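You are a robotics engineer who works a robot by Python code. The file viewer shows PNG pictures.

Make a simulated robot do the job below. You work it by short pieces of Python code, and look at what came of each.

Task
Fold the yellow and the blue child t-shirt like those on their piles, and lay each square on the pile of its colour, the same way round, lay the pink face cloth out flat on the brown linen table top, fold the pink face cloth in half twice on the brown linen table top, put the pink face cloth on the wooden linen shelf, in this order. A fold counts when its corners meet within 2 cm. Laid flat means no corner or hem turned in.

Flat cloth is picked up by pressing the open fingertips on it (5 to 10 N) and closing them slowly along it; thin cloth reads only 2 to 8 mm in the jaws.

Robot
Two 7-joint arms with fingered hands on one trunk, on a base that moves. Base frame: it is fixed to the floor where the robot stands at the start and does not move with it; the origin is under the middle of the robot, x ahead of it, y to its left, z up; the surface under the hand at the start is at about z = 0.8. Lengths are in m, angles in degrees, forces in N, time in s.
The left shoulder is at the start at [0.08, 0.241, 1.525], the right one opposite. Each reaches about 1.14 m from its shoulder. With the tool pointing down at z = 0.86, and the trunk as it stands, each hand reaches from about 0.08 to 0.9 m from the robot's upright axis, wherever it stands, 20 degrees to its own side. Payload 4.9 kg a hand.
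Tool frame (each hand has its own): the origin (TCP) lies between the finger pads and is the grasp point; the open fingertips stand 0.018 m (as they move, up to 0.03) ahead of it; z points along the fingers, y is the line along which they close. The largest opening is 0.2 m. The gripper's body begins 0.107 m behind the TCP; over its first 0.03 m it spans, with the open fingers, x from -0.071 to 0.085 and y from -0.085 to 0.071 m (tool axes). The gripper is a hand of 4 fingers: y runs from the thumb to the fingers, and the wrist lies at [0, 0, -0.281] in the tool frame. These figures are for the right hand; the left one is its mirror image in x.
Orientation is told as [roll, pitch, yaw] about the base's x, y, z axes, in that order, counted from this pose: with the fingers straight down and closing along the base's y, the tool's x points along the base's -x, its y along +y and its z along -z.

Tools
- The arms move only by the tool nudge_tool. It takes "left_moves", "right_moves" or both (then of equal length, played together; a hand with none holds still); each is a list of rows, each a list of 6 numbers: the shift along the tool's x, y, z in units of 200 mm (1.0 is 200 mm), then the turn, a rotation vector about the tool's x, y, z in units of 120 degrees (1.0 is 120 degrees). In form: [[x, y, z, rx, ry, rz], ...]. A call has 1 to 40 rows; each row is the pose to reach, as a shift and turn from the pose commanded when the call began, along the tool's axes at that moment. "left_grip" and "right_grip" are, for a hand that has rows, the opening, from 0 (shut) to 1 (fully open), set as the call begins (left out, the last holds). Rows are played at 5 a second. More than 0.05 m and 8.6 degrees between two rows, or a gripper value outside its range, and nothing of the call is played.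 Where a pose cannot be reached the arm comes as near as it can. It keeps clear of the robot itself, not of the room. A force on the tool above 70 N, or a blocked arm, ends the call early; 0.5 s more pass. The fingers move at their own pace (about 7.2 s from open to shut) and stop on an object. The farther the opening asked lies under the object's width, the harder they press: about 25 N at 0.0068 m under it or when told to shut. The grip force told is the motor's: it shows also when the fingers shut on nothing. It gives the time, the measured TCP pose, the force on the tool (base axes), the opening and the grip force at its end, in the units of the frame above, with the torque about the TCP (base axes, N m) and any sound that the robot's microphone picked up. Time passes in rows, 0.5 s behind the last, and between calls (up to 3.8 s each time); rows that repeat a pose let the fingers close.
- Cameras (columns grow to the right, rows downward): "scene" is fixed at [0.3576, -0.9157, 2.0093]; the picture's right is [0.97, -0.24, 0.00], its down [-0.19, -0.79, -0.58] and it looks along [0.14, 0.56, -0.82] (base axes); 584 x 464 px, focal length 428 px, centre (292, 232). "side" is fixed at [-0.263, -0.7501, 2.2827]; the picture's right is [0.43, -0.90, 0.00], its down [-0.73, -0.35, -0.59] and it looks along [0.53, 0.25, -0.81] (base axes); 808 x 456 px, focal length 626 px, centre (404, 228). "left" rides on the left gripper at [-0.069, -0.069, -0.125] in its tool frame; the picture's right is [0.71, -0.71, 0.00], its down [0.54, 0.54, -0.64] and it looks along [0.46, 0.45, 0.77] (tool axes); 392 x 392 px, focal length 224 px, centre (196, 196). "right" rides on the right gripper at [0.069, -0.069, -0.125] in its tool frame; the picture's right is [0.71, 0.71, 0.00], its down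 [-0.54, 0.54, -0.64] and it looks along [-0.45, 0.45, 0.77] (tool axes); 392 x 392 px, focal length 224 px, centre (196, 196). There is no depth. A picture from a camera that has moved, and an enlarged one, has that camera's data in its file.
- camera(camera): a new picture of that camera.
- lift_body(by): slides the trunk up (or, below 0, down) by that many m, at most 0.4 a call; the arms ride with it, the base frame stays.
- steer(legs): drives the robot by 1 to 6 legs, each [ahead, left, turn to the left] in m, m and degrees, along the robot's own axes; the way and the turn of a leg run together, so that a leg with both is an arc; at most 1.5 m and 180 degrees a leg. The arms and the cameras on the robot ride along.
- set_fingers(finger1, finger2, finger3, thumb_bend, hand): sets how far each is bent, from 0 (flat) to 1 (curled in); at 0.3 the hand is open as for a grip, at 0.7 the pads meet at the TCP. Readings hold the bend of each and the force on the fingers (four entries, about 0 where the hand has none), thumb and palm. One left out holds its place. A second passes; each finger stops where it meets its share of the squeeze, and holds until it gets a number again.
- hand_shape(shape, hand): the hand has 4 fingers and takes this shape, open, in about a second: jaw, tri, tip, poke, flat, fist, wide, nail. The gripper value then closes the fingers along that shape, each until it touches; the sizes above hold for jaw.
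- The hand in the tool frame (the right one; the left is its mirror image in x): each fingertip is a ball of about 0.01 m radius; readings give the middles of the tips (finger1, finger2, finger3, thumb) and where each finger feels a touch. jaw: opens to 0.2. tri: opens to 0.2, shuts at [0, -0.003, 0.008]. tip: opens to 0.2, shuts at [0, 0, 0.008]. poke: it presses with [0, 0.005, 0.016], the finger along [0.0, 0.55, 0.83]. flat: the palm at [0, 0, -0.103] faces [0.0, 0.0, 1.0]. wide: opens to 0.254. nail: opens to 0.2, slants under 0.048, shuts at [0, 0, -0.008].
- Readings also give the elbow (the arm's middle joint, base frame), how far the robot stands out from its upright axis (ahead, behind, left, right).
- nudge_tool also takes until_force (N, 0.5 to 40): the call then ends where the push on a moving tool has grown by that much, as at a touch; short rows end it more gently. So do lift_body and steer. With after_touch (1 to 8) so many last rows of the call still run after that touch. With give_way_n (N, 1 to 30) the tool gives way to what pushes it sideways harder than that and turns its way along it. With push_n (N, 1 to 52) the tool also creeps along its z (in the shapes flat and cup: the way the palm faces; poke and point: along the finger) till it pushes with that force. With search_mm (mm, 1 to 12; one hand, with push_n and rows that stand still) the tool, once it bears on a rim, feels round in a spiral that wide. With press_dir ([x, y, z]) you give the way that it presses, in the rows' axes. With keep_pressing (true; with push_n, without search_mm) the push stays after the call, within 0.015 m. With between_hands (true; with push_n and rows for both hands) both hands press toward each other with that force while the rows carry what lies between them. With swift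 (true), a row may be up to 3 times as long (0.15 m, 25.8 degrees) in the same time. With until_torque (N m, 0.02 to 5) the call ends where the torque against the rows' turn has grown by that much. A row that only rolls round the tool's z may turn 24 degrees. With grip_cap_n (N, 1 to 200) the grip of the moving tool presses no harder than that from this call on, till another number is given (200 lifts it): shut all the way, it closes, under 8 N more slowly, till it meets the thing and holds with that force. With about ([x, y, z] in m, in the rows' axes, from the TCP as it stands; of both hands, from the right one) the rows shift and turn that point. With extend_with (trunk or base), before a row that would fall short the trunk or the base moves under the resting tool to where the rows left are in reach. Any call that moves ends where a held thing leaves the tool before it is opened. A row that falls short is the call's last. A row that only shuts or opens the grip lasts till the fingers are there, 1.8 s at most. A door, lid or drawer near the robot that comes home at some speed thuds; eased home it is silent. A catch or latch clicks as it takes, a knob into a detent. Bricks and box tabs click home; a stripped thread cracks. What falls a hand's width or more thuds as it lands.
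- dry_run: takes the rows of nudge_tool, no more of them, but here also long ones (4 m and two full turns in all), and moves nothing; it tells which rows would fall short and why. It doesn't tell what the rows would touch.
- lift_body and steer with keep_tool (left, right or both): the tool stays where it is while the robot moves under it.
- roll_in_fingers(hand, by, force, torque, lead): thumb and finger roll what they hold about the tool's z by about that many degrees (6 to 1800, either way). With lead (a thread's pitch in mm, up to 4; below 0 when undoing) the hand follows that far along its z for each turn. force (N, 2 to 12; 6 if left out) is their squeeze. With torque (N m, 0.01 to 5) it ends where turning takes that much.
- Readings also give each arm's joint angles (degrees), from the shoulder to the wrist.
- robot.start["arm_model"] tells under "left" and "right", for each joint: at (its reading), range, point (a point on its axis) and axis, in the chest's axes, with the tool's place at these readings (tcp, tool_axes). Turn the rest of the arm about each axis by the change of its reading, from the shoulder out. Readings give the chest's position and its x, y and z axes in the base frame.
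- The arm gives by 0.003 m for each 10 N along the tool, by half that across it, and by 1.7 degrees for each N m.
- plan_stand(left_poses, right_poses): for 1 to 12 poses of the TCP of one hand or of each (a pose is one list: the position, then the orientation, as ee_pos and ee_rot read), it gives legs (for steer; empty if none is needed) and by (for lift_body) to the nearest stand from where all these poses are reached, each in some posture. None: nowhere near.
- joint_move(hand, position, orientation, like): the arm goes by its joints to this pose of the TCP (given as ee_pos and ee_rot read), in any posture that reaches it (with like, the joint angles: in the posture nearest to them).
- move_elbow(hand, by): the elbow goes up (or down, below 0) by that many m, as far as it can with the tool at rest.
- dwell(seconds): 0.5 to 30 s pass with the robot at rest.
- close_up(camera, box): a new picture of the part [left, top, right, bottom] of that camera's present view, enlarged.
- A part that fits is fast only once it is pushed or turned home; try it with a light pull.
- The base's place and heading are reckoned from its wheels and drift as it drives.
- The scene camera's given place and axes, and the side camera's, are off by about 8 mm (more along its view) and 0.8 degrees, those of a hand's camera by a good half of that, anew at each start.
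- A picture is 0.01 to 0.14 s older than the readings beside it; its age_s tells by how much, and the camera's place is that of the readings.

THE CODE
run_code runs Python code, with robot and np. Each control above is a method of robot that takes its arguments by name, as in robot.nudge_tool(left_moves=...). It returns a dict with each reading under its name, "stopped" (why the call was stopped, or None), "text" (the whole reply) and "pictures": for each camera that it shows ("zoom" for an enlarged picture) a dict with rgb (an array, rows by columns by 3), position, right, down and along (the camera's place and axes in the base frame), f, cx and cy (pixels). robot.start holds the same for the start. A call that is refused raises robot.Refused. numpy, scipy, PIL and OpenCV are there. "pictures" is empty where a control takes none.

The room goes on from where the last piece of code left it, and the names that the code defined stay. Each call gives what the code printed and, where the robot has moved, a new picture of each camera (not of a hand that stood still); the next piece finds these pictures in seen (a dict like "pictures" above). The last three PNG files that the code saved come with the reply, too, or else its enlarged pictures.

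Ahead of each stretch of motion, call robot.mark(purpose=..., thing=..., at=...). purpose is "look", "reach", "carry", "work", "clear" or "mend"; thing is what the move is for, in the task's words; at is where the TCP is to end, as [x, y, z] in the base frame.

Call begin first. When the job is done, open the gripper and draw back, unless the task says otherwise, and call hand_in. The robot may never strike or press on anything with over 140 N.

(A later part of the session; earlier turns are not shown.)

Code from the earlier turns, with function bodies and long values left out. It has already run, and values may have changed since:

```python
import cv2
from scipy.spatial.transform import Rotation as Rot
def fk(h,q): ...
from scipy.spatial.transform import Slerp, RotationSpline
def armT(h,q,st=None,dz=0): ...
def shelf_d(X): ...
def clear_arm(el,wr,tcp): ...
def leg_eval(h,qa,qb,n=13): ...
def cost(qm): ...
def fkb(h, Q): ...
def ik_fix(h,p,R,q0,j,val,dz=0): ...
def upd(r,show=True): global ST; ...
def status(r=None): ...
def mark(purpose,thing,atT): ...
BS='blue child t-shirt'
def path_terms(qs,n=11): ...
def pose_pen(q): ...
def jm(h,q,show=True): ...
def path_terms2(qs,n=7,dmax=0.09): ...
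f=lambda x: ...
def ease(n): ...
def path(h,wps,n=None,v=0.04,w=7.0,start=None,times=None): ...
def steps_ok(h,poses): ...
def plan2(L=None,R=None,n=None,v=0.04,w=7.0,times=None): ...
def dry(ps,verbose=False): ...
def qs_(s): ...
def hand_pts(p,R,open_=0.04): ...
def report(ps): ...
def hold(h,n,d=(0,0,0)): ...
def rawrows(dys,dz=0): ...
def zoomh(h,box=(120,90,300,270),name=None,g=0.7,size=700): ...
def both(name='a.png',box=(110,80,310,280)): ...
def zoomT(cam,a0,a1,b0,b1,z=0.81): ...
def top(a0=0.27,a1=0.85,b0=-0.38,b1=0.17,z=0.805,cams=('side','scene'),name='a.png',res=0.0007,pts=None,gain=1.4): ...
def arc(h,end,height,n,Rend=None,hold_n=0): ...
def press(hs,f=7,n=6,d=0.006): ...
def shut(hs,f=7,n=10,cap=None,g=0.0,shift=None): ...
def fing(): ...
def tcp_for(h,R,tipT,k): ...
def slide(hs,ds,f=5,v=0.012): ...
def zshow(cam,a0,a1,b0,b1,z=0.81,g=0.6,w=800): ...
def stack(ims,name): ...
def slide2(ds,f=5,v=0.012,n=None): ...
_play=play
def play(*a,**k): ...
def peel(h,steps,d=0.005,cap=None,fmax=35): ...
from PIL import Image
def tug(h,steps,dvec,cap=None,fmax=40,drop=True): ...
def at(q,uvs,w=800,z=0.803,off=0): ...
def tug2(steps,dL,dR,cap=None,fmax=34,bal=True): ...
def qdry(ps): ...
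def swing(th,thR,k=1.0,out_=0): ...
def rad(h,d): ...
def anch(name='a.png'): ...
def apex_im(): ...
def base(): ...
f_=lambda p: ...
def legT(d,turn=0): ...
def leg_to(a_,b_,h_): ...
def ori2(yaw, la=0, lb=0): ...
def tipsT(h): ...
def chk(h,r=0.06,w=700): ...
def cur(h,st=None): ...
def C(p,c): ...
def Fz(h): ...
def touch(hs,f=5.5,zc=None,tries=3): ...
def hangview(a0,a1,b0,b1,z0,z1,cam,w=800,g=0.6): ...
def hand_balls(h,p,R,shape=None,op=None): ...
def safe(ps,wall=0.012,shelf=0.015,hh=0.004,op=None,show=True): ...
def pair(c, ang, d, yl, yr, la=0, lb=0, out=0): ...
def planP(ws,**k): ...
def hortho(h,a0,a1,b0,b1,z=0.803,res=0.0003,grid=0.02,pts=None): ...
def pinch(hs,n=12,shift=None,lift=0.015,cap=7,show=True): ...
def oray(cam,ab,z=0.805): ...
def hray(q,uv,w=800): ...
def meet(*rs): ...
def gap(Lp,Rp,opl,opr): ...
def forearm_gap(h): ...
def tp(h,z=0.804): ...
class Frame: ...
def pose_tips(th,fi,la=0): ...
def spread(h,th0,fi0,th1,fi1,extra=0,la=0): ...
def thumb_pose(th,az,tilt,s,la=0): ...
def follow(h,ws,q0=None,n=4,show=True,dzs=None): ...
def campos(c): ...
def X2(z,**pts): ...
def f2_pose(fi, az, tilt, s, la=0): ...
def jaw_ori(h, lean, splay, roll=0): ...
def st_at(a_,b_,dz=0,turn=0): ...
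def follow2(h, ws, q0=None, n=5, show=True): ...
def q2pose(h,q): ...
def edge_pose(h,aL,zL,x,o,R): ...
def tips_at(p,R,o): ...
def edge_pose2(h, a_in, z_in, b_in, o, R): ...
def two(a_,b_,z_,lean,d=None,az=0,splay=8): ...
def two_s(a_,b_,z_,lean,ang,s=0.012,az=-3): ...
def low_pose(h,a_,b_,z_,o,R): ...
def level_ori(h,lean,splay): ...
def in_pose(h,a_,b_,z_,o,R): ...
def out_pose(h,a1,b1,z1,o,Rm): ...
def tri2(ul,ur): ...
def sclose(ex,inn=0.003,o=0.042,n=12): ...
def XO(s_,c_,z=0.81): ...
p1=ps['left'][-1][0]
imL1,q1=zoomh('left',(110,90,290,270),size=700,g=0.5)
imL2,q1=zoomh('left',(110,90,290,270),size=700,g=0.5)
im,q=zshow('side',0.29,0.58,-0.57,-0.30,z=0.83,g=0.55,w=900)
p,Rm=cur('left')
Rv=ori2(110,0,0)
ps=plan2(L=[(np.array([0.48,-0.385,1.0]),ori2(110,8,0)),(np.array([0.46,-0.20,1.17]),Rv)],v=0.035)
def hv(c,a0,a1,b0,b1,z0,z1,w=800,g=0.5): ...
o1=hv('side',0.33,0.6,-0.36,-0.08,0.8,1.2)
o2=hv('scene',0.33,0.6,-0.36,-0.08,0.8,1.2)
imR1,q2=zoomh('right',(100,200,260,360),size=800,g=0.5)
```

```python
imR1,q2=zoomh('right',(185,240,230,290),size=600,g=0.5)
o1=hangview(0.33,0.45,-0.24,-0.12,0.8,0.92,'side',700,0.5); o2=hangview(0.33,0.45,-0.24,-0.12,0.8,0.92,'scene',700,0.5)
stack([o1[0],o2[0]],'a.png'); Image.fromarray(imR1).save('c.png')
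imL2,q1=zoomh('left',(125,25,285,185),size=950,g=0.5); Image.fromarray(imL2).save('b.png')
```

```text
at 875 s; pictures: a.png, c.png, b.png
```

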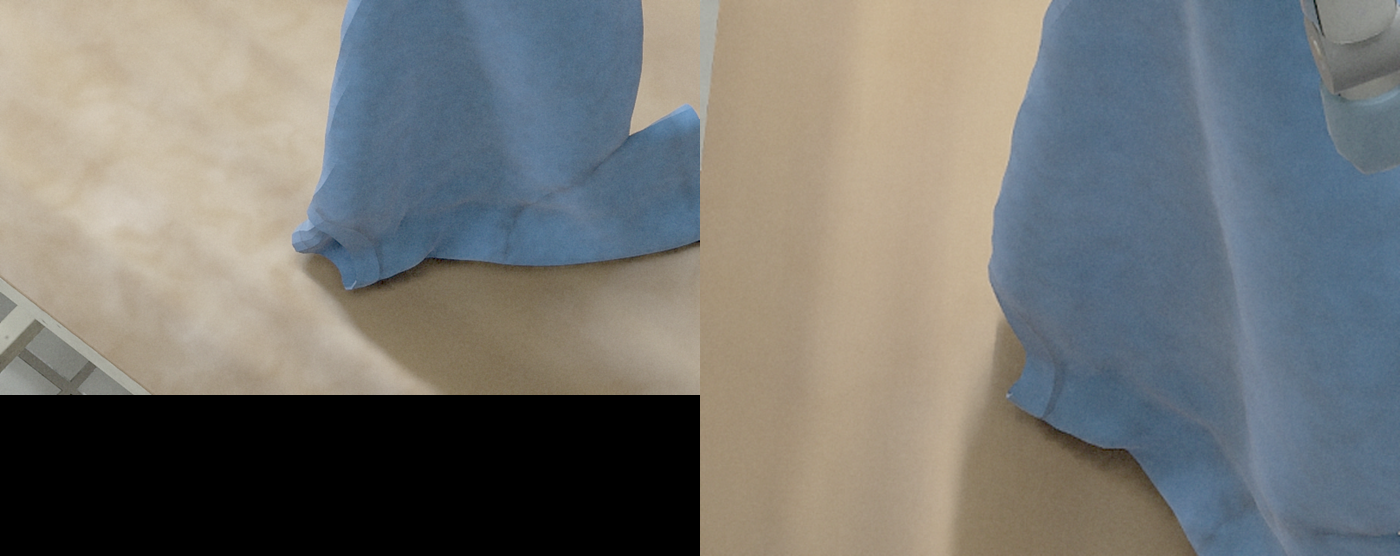

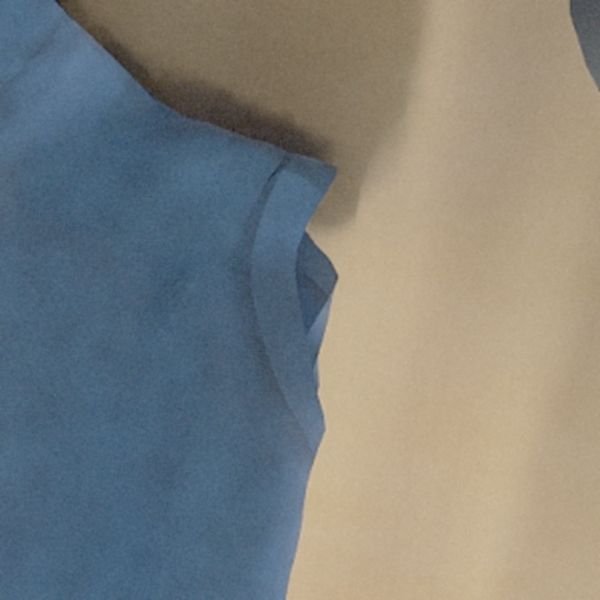

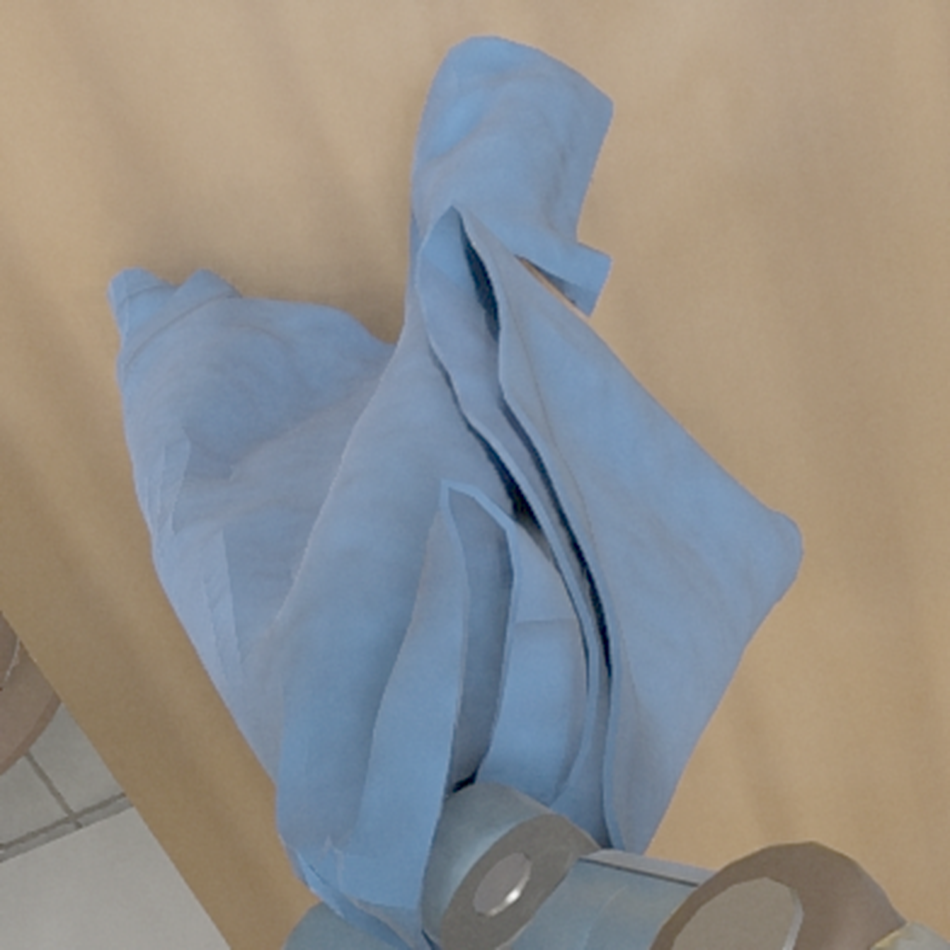

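```python
q1c=C(q1,'left'); p,Rm=cur('left'); g0=p+Rm[:,2]*0.012
for nm,uv,ds in(('C1',(447,487),(0.08,0.09,0.10,0.11)),('B',(453,207),(0.16,0.175,0.19)),('bulge',(800,540),(0.17,0.2,0.23))):
    o,d=hray(q1c,uv,950)
    for L_ in ds:
        ts=np.linspace(0.12,0.6,2000); X_=o+np.outer(ts,d/np.linalg.norm(d)); e=np.abs(np.linalg.norm(X_-g0,axis=1)-L_)+1*(X_[:,2]>g0[2]); print(nm,L_,X_[e.argmin()].round(3))
top(0.74,0.87,-0.57,-0.40,z=0.835,name='a.png',res=0.00025,gain=2.6)
top(0.30,0.58,-0.38,-0.08,z=0.81,name='b.png',res=0.00045,gain=2.2)
```

```text
C1 0.08 [ 0.477 -0.173  1.085]
C1 0.09 [ 0.475 -0.176  1.073]
C1 0.1 [ 0.473 -0.18   1.062]
C1 0.11 [ 0.472 -0.183  1.051]
B 0.16 [ 0.489 -0.149  1.01 ]
B 0.175 [ 0.488 -0.151  0.993]
B 0.19 [ 0.487 -0.153  0.977]
bulge 0.17 [ 0.532 -0.238  1.009]
bulge 0.2 [ 0.535 -0.251  0.98 ]
bulge 0.23 [ 0.538 -0.264  0.951]
at 875 s; pictures: a.png, b.png
```

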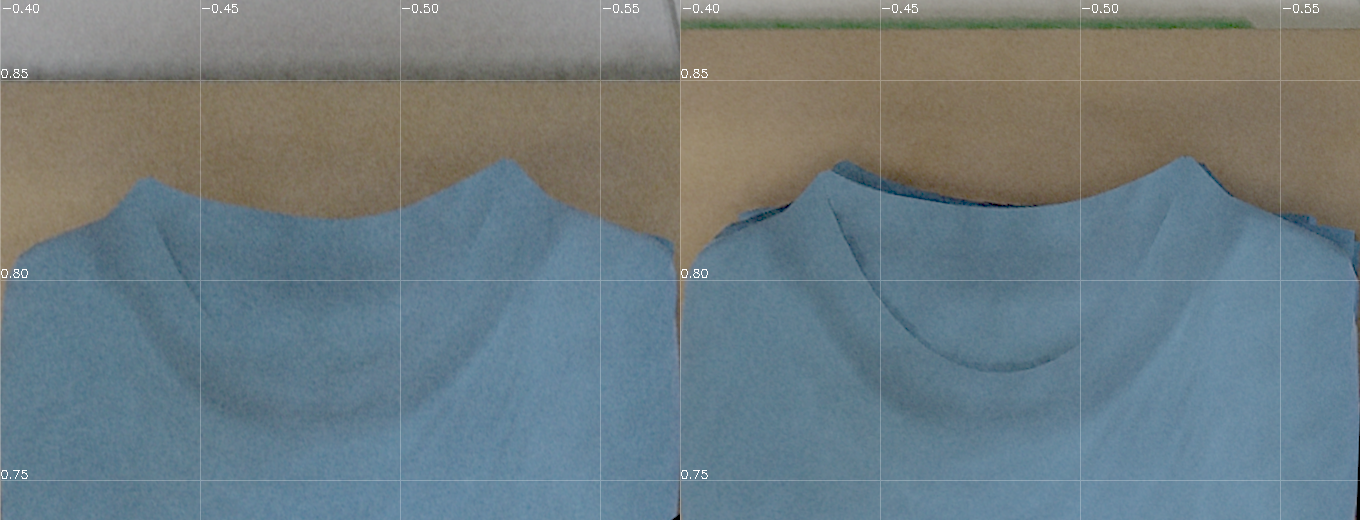

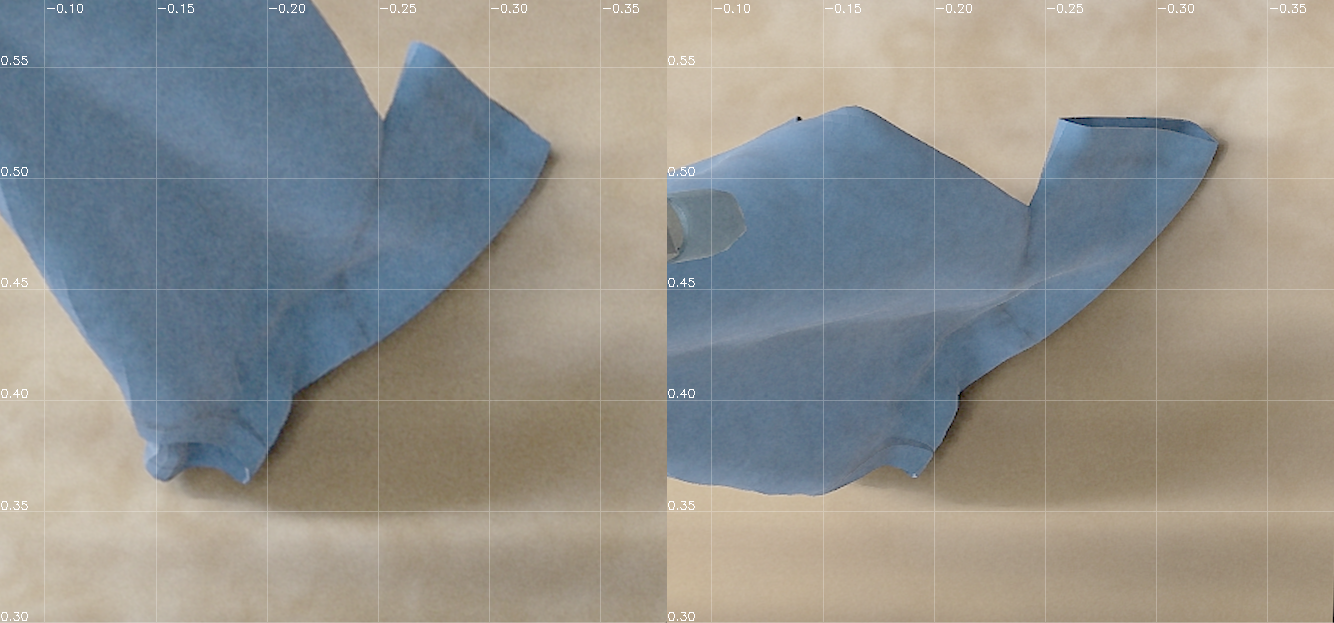

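```python
def enh(im,lo=1,hi=99):
    g_=im[...,2].astype(float); m=(im[...,2]>im[...,0].astype(int)+10); a_,b_=np.percentile(g_[m],[lo,hi]); o=np.clip((g_-a_)/(b_-a_),0,1)*220+20
    o=np.dstack([o*0.8,o*0.9,o]); o[~m]=(200,170,130); return o.astype(np.uint8)
imL2,q3=zoomh('left',(138,58,190,110),size=700,g=0.6)
imR2,q4=zoomh('right',(180,240,230,290),size=700,g=0.6)
Image.fromarray(np.hstack([imL2,enh(imL2)])).save('b.png'); Image.fromarray(enh(imR2)).save('c.png')
q=robot.close_up(camera='side',box=[315,310,365,350])['pictures']['zoom']; i1=cv2.resize(q['rgb'],(800,640),interpolation=cv2.INTER_CUBIC)
q=robot.close_up(camera='scene',box=[218,280,258,320])['pictures']['zoom']; i2=cv2.resize(q['rgb'],(640,640),interpolation=cv2.INTER_CUBIC)
Image.fromarray(np.hstack([enh(i1),enh(i2)])).save('a.png')
```

```text
at 875 s; pictures: b.png, c.png, a.png
```

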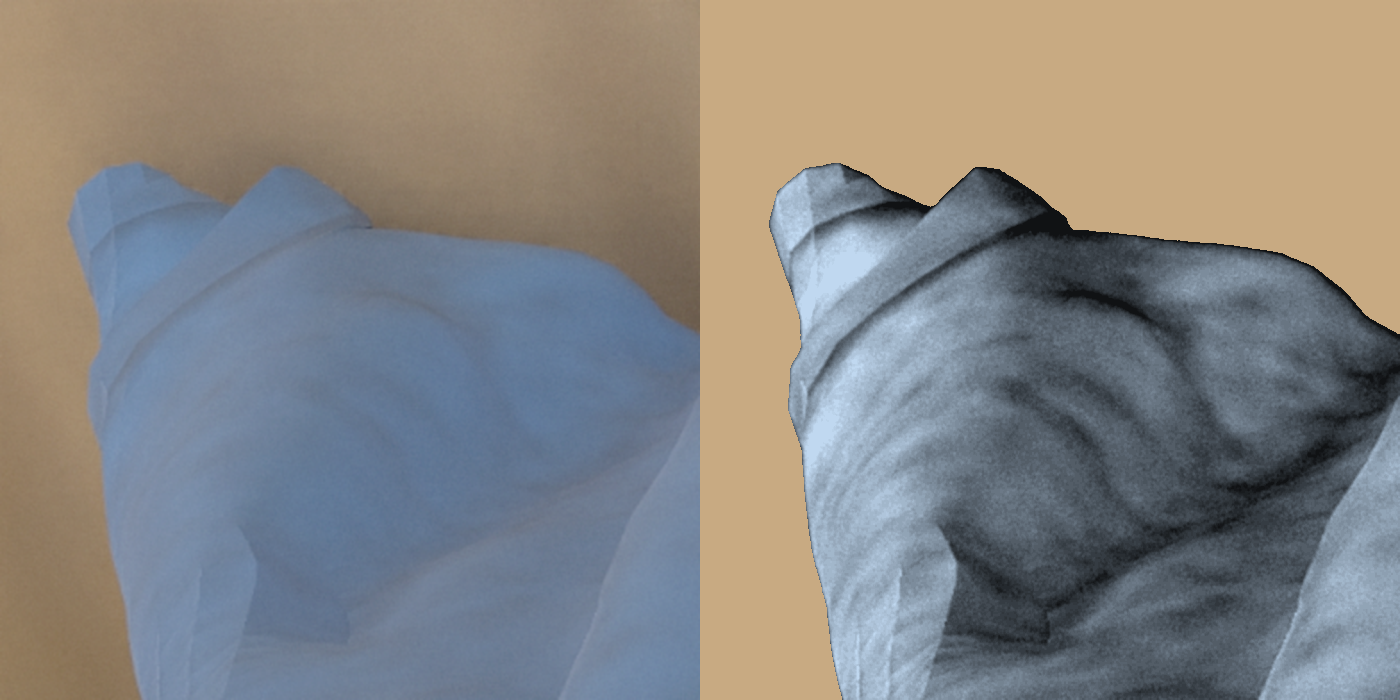

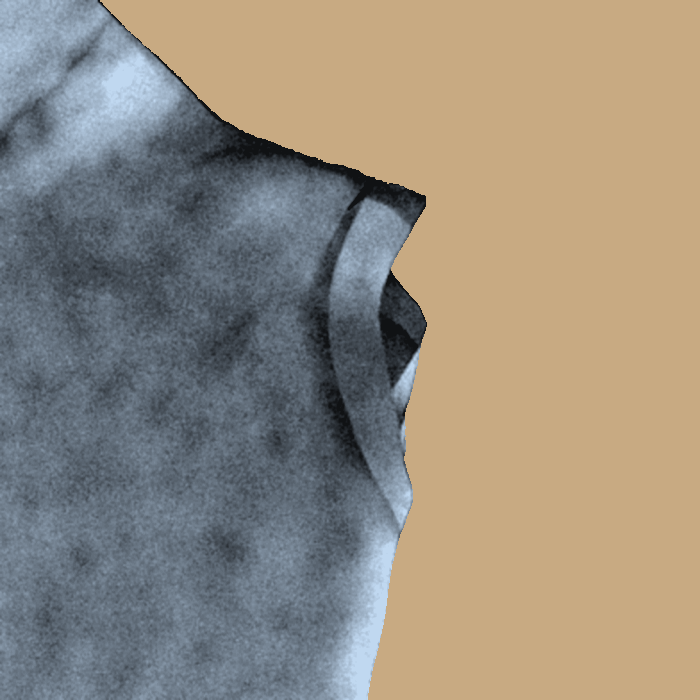

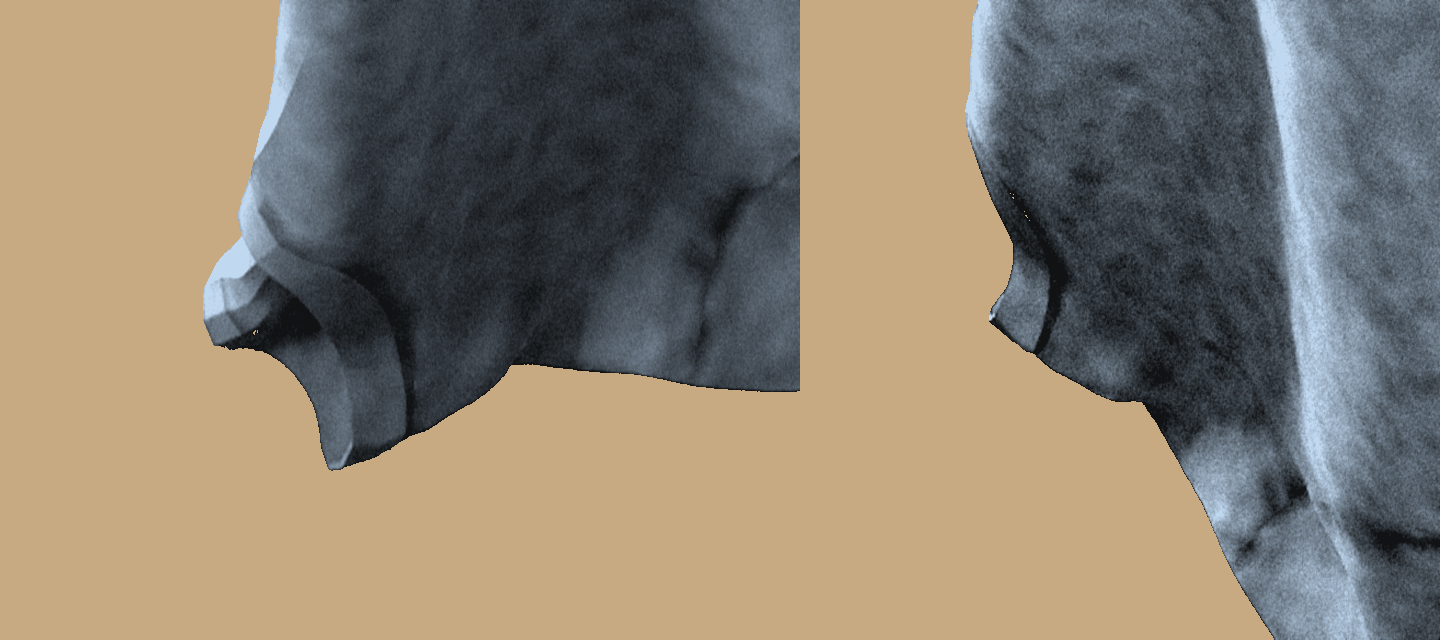

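```python
ws=[(np.array([0.45,-0.18,1.2]),ori2(165,0,15)),(np.array([0.44,-0.15,1.21]),ori2(220,0,35)),(np.array([0.44,-0.13,1.21]),ori2(270,0,58))]
follow2('left',[(p,R_,(-0.158,-0.195,0)) for p,R_ in ws])
ps=plan2(L=ws,w=7.5); safe(ps); print(qdry(ps))
for ya in(90,-90,45,-45,0):
    print(ya); follow2('right',[(np.array([0.42,-0.40,1.10]),ori2((45+ya)/2,0,-35),(-0.158,-0.195,0)),(np.array([0.44,-0.22,1.15]),ori2(ya,0,-65),(-0.158,-0.195,0))])
```

```text
[ 0.45 -0.18  1.2 ] [ 36.  90. -75. 110.  99. -90. -29.] el [0.31 0.27 1.37] err 0.000 fa gap 0.303 lim 6 25
[ 0.44 -0.15  1.21] [ 50.  82. -73. 116. 104. -77.  16.] el [0.24 0.35 1.31] err 0.000 fa gap 0.287 lim 4 30
[ 0.44 -0.13  1.21] [ 61.  71. -76. 117. 114. -64.  50.] el [0.17 0.39 1.22] err 0.000 fa gap 0.236 lim 4 30
left 28 rows; wall gap 0.270 shelf gap 0.074 zmin 1.079
hand-hand gap 0.205
(True, [])
90
[ 0.42 -0.4   1.1 ] [  68.   76.  -84.  118.  104.  -76. -110.] el [ 0.12 -0.83  1.25] err 0.000 fa gap 0.250 lim 4 29
[ 0.44 -0.22  1.15] [  57.   58.  -79.  116.  106.  -61. -133.] el [ 0.16 -0.75  1.13] err 0.000 fa gap 0.199 lim 4 31
-90
[ 0.42 -0.4   1.1 ] [ 69.  82. -88. 118. 107. -70. -22.] el [ 0.12 -0.84  1.29] err 0.000 fa gap 0.250 lim 4 29
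[ 0.44 -0.22  1.15] [ 59.  77. -93. 116. 124. -43.  36.] el [ 0.18 -0.8   1.25] err 0.000 fa gap 0.199 lim 4 31
45
[ 0.42 -0.4   1.1 ] [ 68.  77. -85. 118. 104. -75. -88.] el [ 0.12 -0.83  1.26] err 0.000 fa gap 0.250 lim 4 29
[ 0.44 -0.22  1.15] [ 58.  61. -81. 116. 109. -58. -89.] el [ 0.16 -0.76  1.15] err 0.000 fa gap 0.199 lim 4 31
-45
[ 0.42 -0.4   1.1 ] [ 69.  80. -87. 118. 106. -72. -44.] el [ 0.12 -0.84  1.28] err 0.000 fa gap 0.250 lim 4 29
[ 0.44 -0.22  1.15] [ 59.  70. -88. 116. 117. -50.  -4.] el [ 0.17 -0.78  1.21] err 0.000 fa gap 0.199 lim 4 31
0
[ 0.42 -0.4   1.1 ] [ 68.  78. -86. 118. 105. -73. -66.] el [ 0.12 -0.84  1.27] err 0.000 fa gap 0.250 lim 4 29
[ 0.44 -0.22  1.15] [ 58.  65. -84. 116. 112. -55. -46.] el [ 0.17 -0.77  1.17] err 0.000 fa gap 0.199 lim 4 31
at 875 s; pictures: scene, side
```

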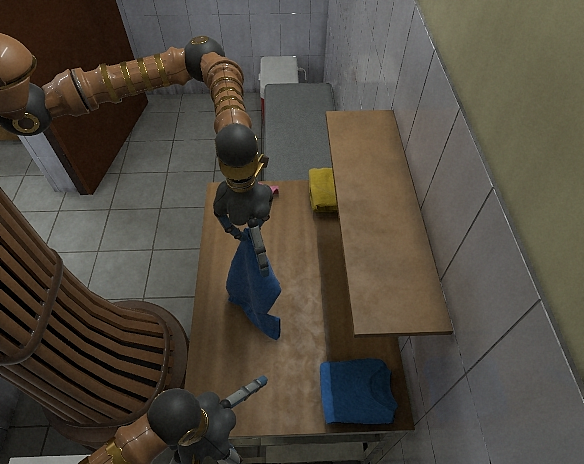

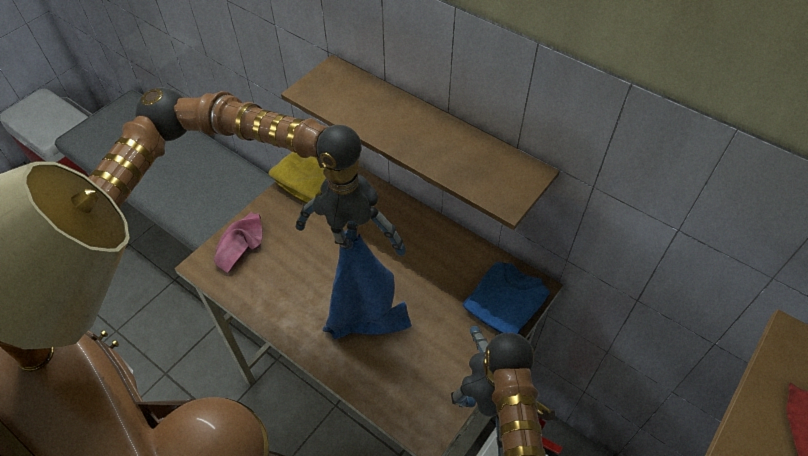

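```python
mark('work',BS,ws[-1][0])
r=_play(ps)
o1=hangview(0.35,0.55,-0.27,-0.05,0.82,1.25,'side',800,0.5); o2=hangview(0.35,0.55,-0.27,-0.05,0.82,1.25,'scene',700,0.5)
Image.fromarray(o1[0]).save('a.png'); Image.fromarray(o2[0]).save('b.png')
imL2,q1=zoomh('left',(60,60,360,360),size=800,g=0.5); Image.fromarray(imL2).save('c.png')
```

```text
t 880.6 stopped None {}
  left [ 0.4398 -0.1301  1.2107] z [ 0.   -0.85 -0.53] y [1. 0. 0.] F [-0.   1.  -3.7] w 0.0 gf 8.2 q [ 60  69 -75 120 111 -64  54] el [0.17 0.39 1.21]
  right [ 0.3871 -0.6214  1.0201] z [ 0.08  0.09 -0.99] y [-0.71  0.71  0.  ] F [-1.4  1.2  0.2] w 0.05 gf 0.1 q [ 85  86 -96 123  84 -80 -97] el [ 0.   -0.88  1.32]
at 881 s; pictures: scene, left, side, a.png, b.png, c.png
```

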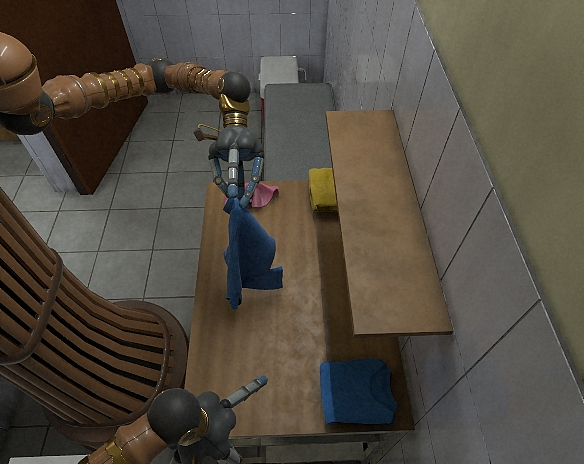

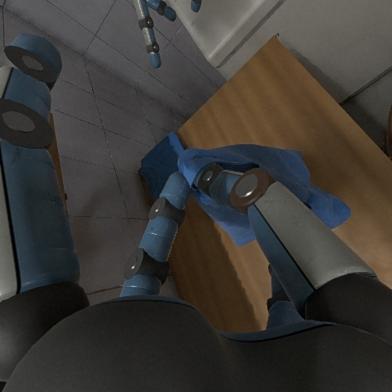

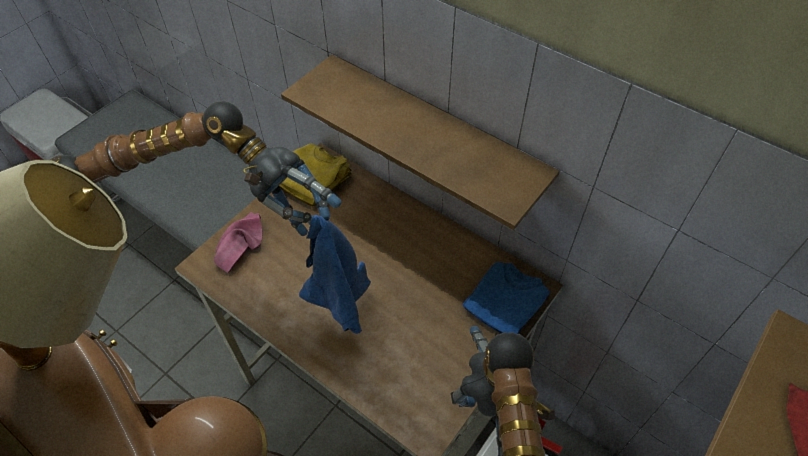

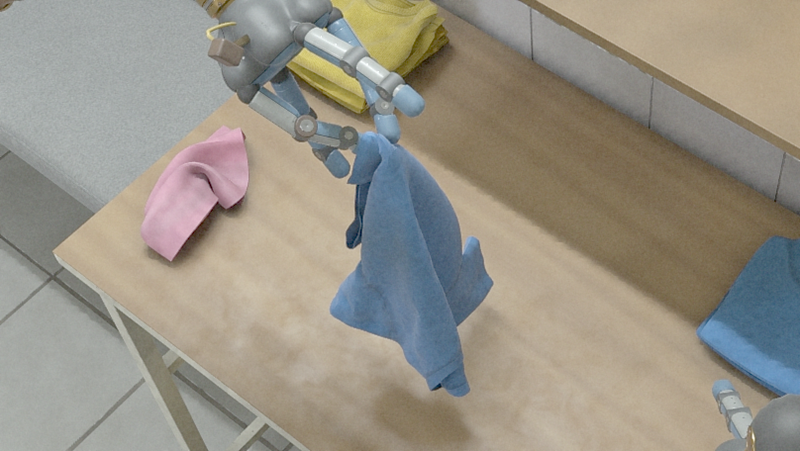

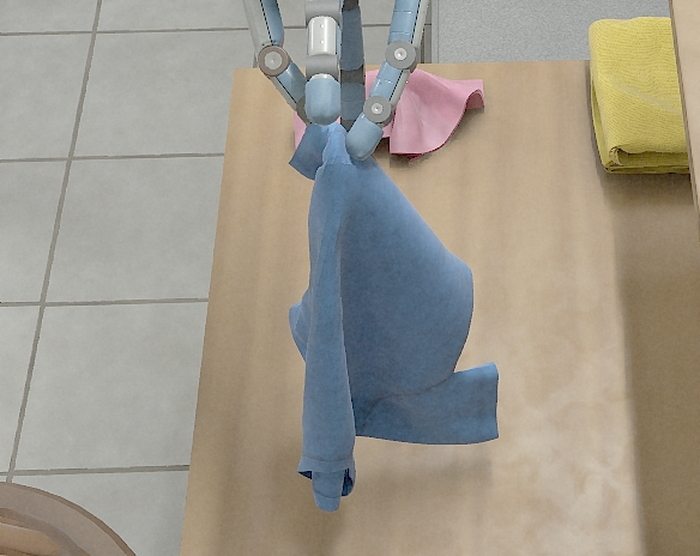

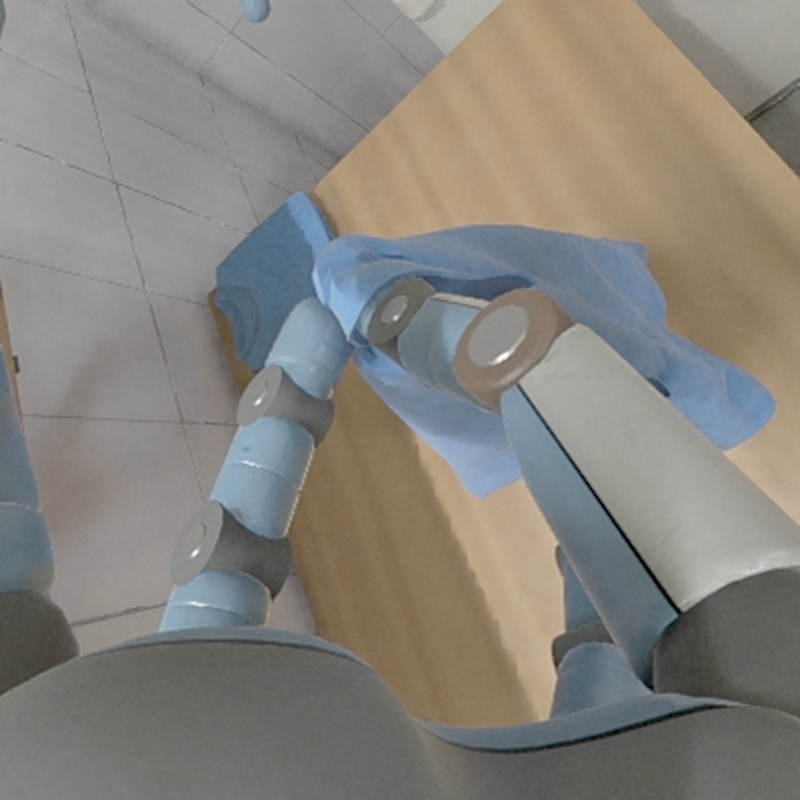

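```python
o1=hangview(0.39,0.47,-0.19,-0.09,1.0,1.23,'side',800,0.5); o2=hangview(0.39,0.47,-0.19,-0.09,1.0,1.23,'scene',800,0.5)
Image.fromarray(o1[0]).save('a.png'); Image.fromarray(o2[0]).save('b.png'); print(o1[0].shape,o2[0].shape)
imR2,q4=zoomh('right',(100,240,300,392),size=800,g=0.5); Image.fromarray(imR2).save('c.png')
print(tipsT('left').round(3))
```

```text
(451, 800, 3) (635, 800, 3)
[[ 0.44  -0.197  1.306]
 [ 0.451 -0.143  1.209]
 [ 0.439 -0.073  1.11 ]
 [ 0.431 -0.139  1.206]]
at 884 s; pictures: a.png, b.png, c.png
```

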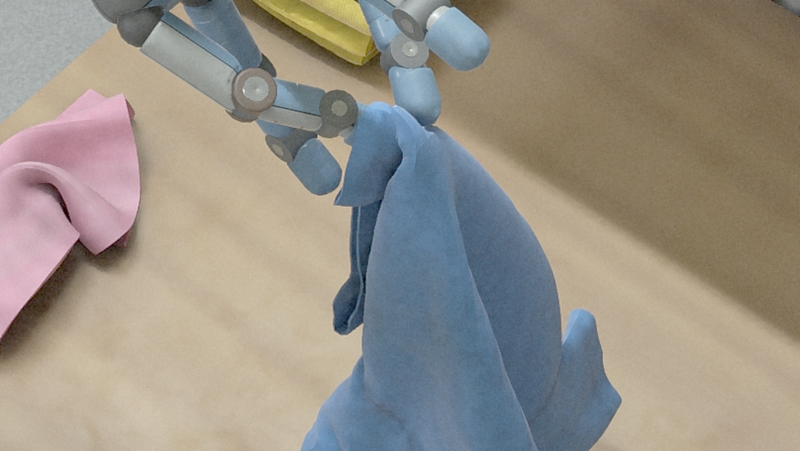

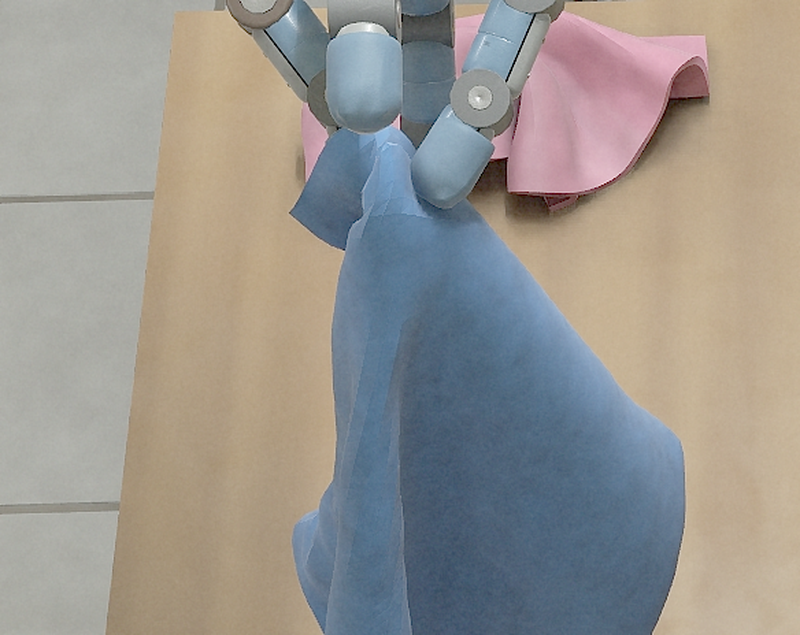

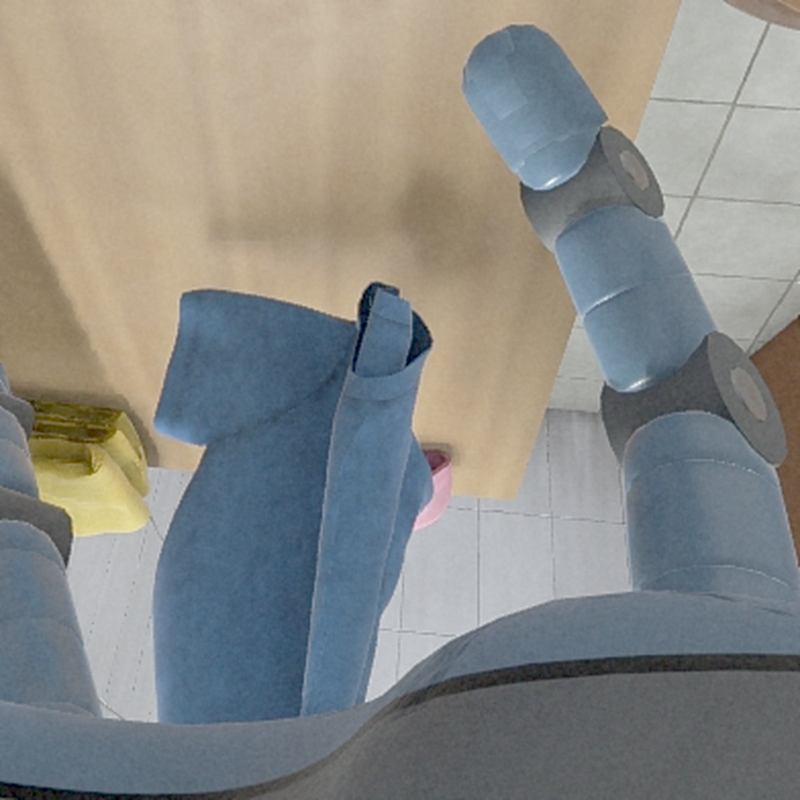

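```python
c1,e_=meet(hray(o1[1],(335,205)),hray(o2[1],(289,212))); print('C1',c1,e_)
print('f2 tip seen',meet(hray(o1[1],(418,105)),hray(o2[1],(440,182))),'upper',meet(hray(o1[1],(470,48)),hray(o2[1],(362,98))))
print('edge pt',meet(hray(o1[1],(380,202)),hray(o2[1],(345,250))),'top',meet(hray(o1[1],(358,110)),hray(o2[1],(340,130))))
o,d=hray(o1[1],(340,332)); ts=np.linspace(1,1.8,3000); X_=o+np.outer(ts,d/np.linalg.norm(d)); g0=np.array([0.44,-0.141,1.207])
for L_ in(0.15,0.165,0.18): print('B',X_[(np.abs(np.linalg.norm(X_-g0,axis=1)-L_)+(X_[:,2]>1.2)).argmin()].round(3))
```

```text
C1 [ 0.3927 -0.1333  1.1785] [0.0002, 0.0002]
f2 tip seen (array([ 0.4465, -0.1454,  1.2095]), [0.0022, 0.0022]) upper (array([ 0.4345, -0.2014,  1.3109]), [0.0003, 0.0003])
edge pt (array([ 0.411 , -0.1449,  1.1713]), [0.0004, 0.0004]) top (array([ 0.4164, -0.1375,  1.2287]), [0.0035, 0.0035])
B [ 0.383 -0.126  1.069]
B [ 0.39  -0.116  1.052]
B [ 0.396 -0.107  1.036]
at 884 s; pictures: none, as the robot has not moved
```

```python
def hgap(Lp,Rp,ol,or_):
    Pl,rl=hand_balls('left',*Lp,op=ol); Pr,rr=hand_balls('right',*Rp,op=or_)
    def dens(P,r):
        A=[P];B=[r]
        for f in range(4):
            for k in range(4):
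                i=5*f+k
                for t in(0.33,0.67): A.append([P[i]*(1-t)+P[i+1]*t]); B.append([min(r[i],r[i+1])])
        return np.vstack(A),np.concatenate(B)
    Pl,rl=dens(Pl,rl); Pr,rr=dens(Pr,rr)
    return (np.linalg.norm(Pl[:,None]-Pr[None],axis=-1)-rl[:,None]-rr[None]).min()
def aim(az,el,yaz):
    # wrist lies toward azimuth az, elevation el; y axis horizontal-ish rolled by yaz
    z=-np.array([np.cos(np.radians(az))*np.cos(np.radians(el)),np.sin(np.radians(az))*np.cos(np.radians(el)),np.sin(np.radians(el))])
    y=np.cross([0,0,1.],z); y/=np.linalg.norm(y); y=Rot.from_rotvec(z*np.radians(yaz)).apply(y); return np.c_[np.cross(y,z),y,z]
pl,Rl=cur('left'); G=np.array([0.403,-0.133,1.181]); nrm=np.array([0.47,0.87,-0.15])
res=[]
for az in range(130,231,10):
    for el in(-30,-15,0,15,30):
        for ro in(-45,-30,-15,0,15,30,45):
            Rm=aim(az,el,ro); pp=G-Rm[:,2]*0.010
            mis=np.degrees(np.arccos(abs(Rm[:,1]@nrm)))
            if mis<42: res.append((round(hgap((pl,Rl),(pp,Rm),0,0.034),4),az,el,ro,int(mis)))
res.sort(reverse=True); print(res[:25])
```

```text
[(np.float64(0.0229), 170, -30, -15, 11), (np.float64(0.0228), 160, -30, -15, 4), (np.float64(0.0223), 180, -30, -15, 20), (np.float64(0.0213), 180, -15, -15, 24), (np.float64(0.0209), 190, -30, -15, 30), (np.float64(0.02), 180, -30, -30, 20), (np.float64(0.0193), 190, -15, -15, 34), (np.float64(0.0184), 180, 0, -15, 28), (np.float64(0.0183), 190, -30, -30, 27), (np.float64(0.0179), 200, -30, -15, 40), (np.float64(0.0178), 160, -30, 0, 11), (np.float64(0.0178), 150, -30, 0, 8), (np.float64(0.0177), 190, 0, -15, 38), (np.float64(0.0175), 150, -15, 0, 8), (np.float64(0.0173), 160, -15, 0, 11), (np.float64(0.0171), 170, -30, 0, 20), (np.float64(0.0171), 150, 0, 0, 8), (np.float64(0.017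), 150, -30, -15, 10), (np.float64(0.0169), 180, -15, -30, 27), (np.float64(0.0168), 160, 0, 0, 11), (np.float64(0.0167), 180, -30, 0, 29), (np.float64(0.0166), 170, -15, 0, 20), (np.float64(0.0165), 190, -30, 0, 39), (np.float64(0.0163), 200, -30, -30, 35), (np.float64(0.0162), 180, -15, 0, 29)]
at 884 s; pictures: none, as the robot has not moved
```

```python
th=65; Rz=Rot.from_euler('z',th,degrees=True).as_matrix()
Lp=(np.array([0.50,-0.20,1.21]),Rz@Rl); G2=Lp[0]+Rz@(G-pl)
B0=(-0.158,-0.195,0)
follow2('left',[(Lp[0],Lp[1],B0)])
for flip in(0,180):
    Rm=aim(172+th,0,-10+flip); pre=G2-Rm[:,2]*0.075
    mid=Rot.from_matrix([cur('right')[1],Rm]); print(flip,np.degrees((mid[0].inv()*mid[1]).magnitude()).round(),'cam',(Rm@[0.069,-0.069,-0.125]).round(2))
    follow2('right',[(pre,Rm,B0),(G2-Rm[:,2]*0.01,Rm,B0)],n=12)
    print(hgap(Lp,(G2-Rm[:,2]*0.01,Rm),0,0.034))
```

```text
[ 0.5  -0.2   1.21] [ 40.  63. -76. 138.  29. -88. 144.] el [0.26 0.27 1.17] err 0.000 fa gap 0.364 lim 4 9
0 85.0 cam [-0.   -0.15 -0.06]
[ 0.45 -0.3   1.18] [  88.   42.  -97.  132.   88.  -33. -135.] el [-0.03 -0.73  1.02] err 0.000 fa gap 0.341 lim 4 14
[ 0.48 -0.24  1.18] [  76.   40.  -92.  128.   76.  -31. -127.] el [ 0.03 -0.71  1.01] err 0.000 fa gap 0.302 lim 4 18
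0.020265708734359955
180 165.0 cam [-0.14 -0.06  0.06]
[ 0.45 -0.3   1.18] [  81.   70. -108.  132.  143.   -3.    0.] el [ 0.02 -0.85  1.2 ] err 0.000 fa gap 0.341 lim 4 14
[ 0.48 -0.24  1.18] [  70.   71. -107.  128.  144.    5.    1.] el [ 0.1  -0.82  1.2 ] err 0.000 fa gap 0.302 lim 4 18
0.020265708734359955
at 884 s; pictures: none, as the robot has not moved
```

```python
Rg=aim(172+th,0,-10); pre=G2-Rg[:,2]*0.075
pr,Rr=cur('right'); Rmid=Slerp([0,1],Rot.from_matrix([Rr,Rg]))(0.7).as_matrix()
Lmid=((pl+Lp[0])/2+[0.005,0,0],Rot.from_euler('z',th*0.7,degrees=True).as_matrix()@Rl)
ps=plan2(L=[Lmid,Lp],R=[(np.array([0.40,-0.44,1.14]),Rmid),(pre,Rg)],w=7)
print(len(ps['left']),min(hgap(a_,b_,0,0.05) for a_,b_ in zip(ps['left'],ps['right']))); safe(ps)
mark('reach',BS,G2)
r=_play(ps,rg_=0.18)
o1=hangview(0.44,0.54,-0.28,-0.17,1.05,1.25,'side',700,0.5); o2=hangview(0.44,0.54,-0.28,-0.17,1.05,1.25,'scene',700,0.5)
stack([o1[0],o2[0]],'a.png')
imR2,q4=zoomh('right',(60,100,300,340),size=800,g=0.5); Image.fromarray(imR2).save('c.png')
```

```text
15 0.030974388221148
left 15 rows; wall gap 0.297 shelf gap 0.157 zmin 1.080
right 15 rows; wall gap 0.372 shelf gap 0.176 zmin 0.994
hand-hand gap 0.031
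t 887.0 stopped None {}
  left [ 0.4996 -0.1997  1.2096] z [ 0.77 -0.36 -0.53] y [0.42 0.91 0.  ] F [-1.2 -0.5 -2.1] w 0.0 gf 7.1 q [ 39  70 -80 139  30 -87 152] el [0.28 0.28 1.21]
  right [ 0.4462 -0.2979  1.1799] z [ 0.55  0.84 -0.  ] y [-0.83  0.54 -0.17] F [-3.8 -2.3 -2.8] w 0.0371 gf 0.2 q [  93   38  -97  134   89  -38 -138] el [-0.05 -0.72  1.  ]
at 887 s; pictures: scene, right, left, side, a.png, c.png
```

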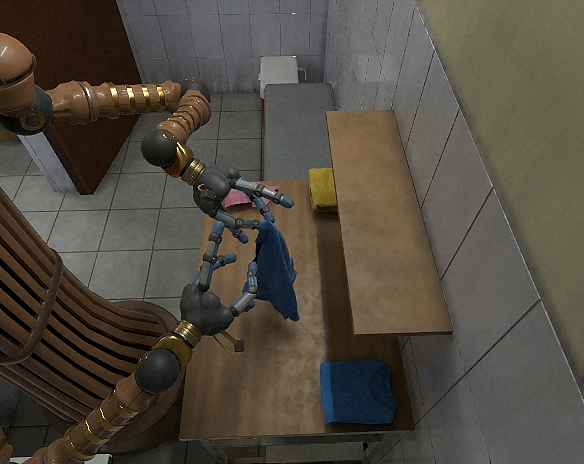

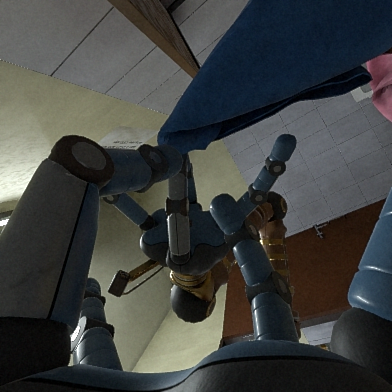

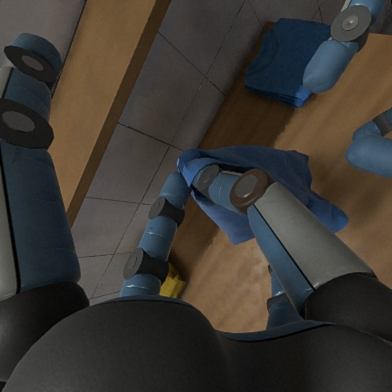

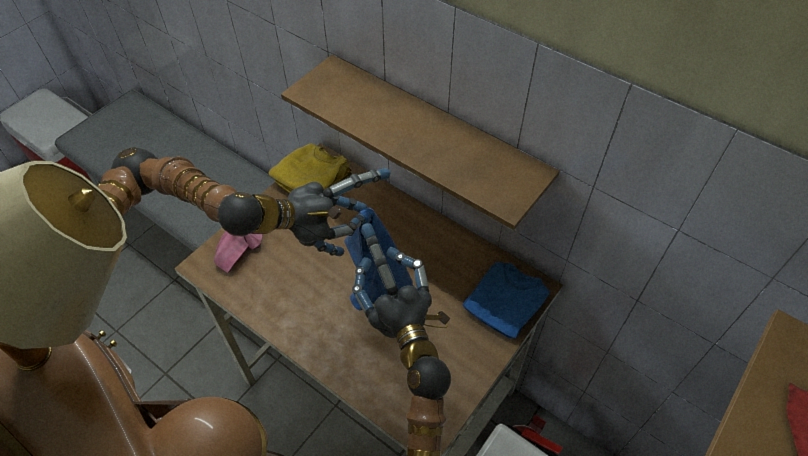

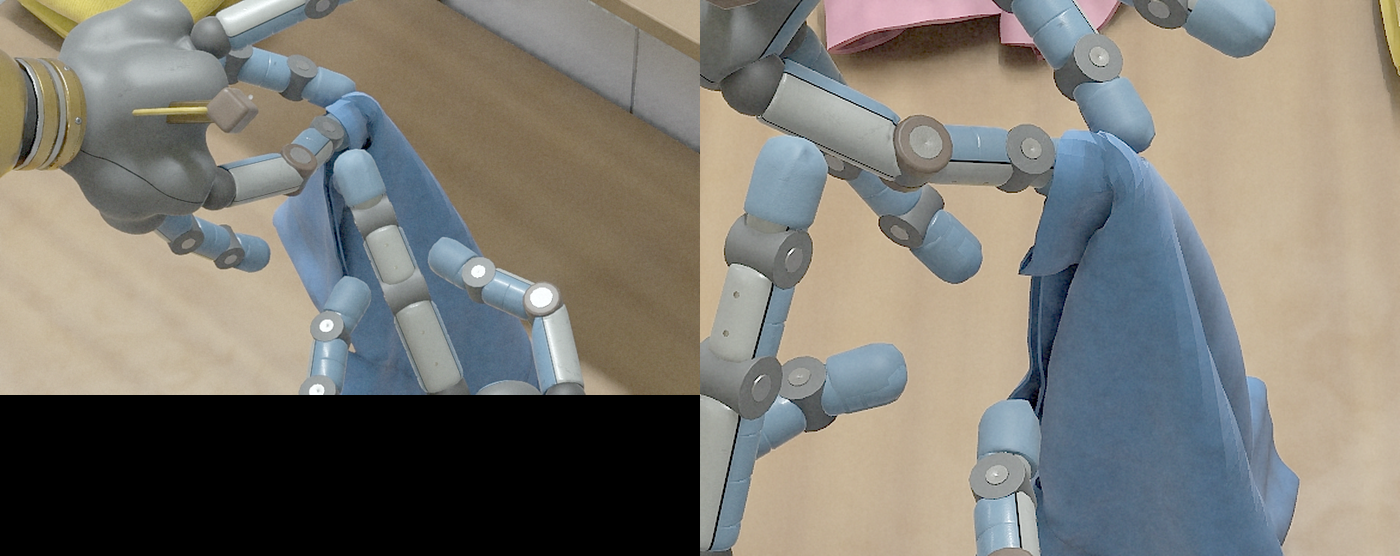

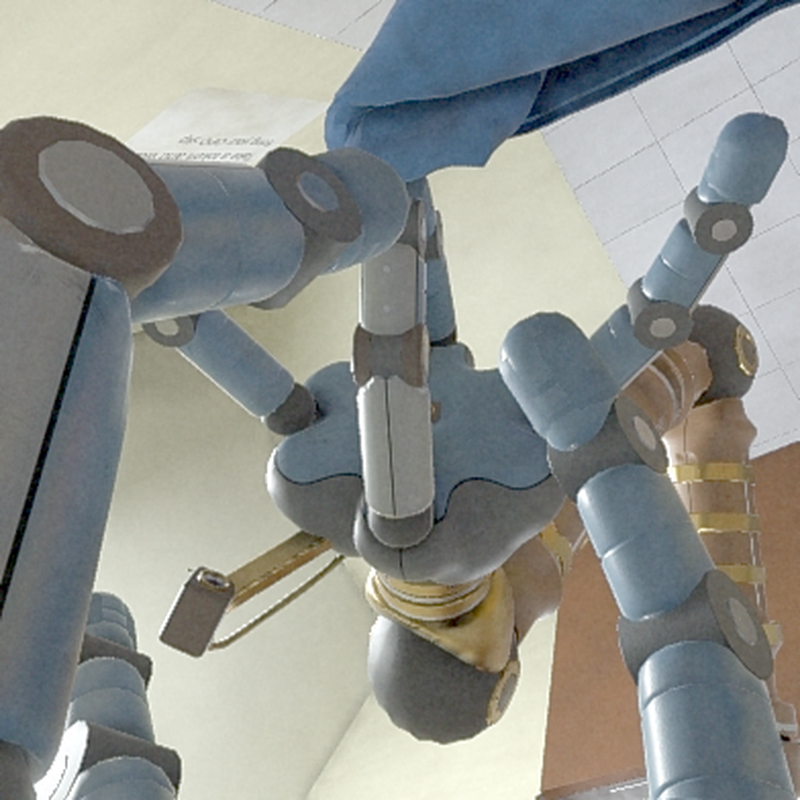

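```python
q4c=C(q4,'right')
c1,e_=meet(hray(q4c,(487,165),800),hray(o2[1],(320,272),700)); print('C1',c1,e_,'G2',G2.round(4))
c2,e_=meet(hray(q4c,(545,72),800),hray(o2[1],(376,265),700)); print('seam',c2,e_)
c3,e_=meet(hray(q4c,(410,182),800),hray(o2[1],(350,185),700)); print('hem',c3,e_)
print('left f3',meet(hray(q4c,(748,150),800),hray(o2[1],(252,255),700)),tipsT('left').round(4))
pr,Rr=cur('right')
for c_ in(c1,c2,c3): print(((c_-pr)@Rr).round(4))
imR2,q5=zoomh('right',(150,100,260,180),size=900,g=0.45); Image.fromarray(imR2).save('c.png')
```

```text
C1 [ 0.4765 -0.2343  1.1759] [0.0022, 0.0022] G2 [ 0.4871 -0.2346  1.1803]
seam [ 0.4946 -0.2145  1.1517] [0.0012, 0.0012]
hem [ 0.4882 -0.2166  1.2048] [0.0015, 0.0015]
left f3 (array([ 0.4443, -0.1794,  1.1116]), [0.0019, 0.0019]) [[ 0.5603 -0.2284  1.3052]
 [ 0.5166 -0.195   1.2085]
 [ 0.4481 -0.1766  1.1084]
 [ 0.5046 -0.2096  1.2045]]
[0.0023 0.0099 0.0698]
[0.0268 0.0098 0.0963]
[-0.0262  0.0047  0.091 ]
at 891 s; pictures: c.png
```

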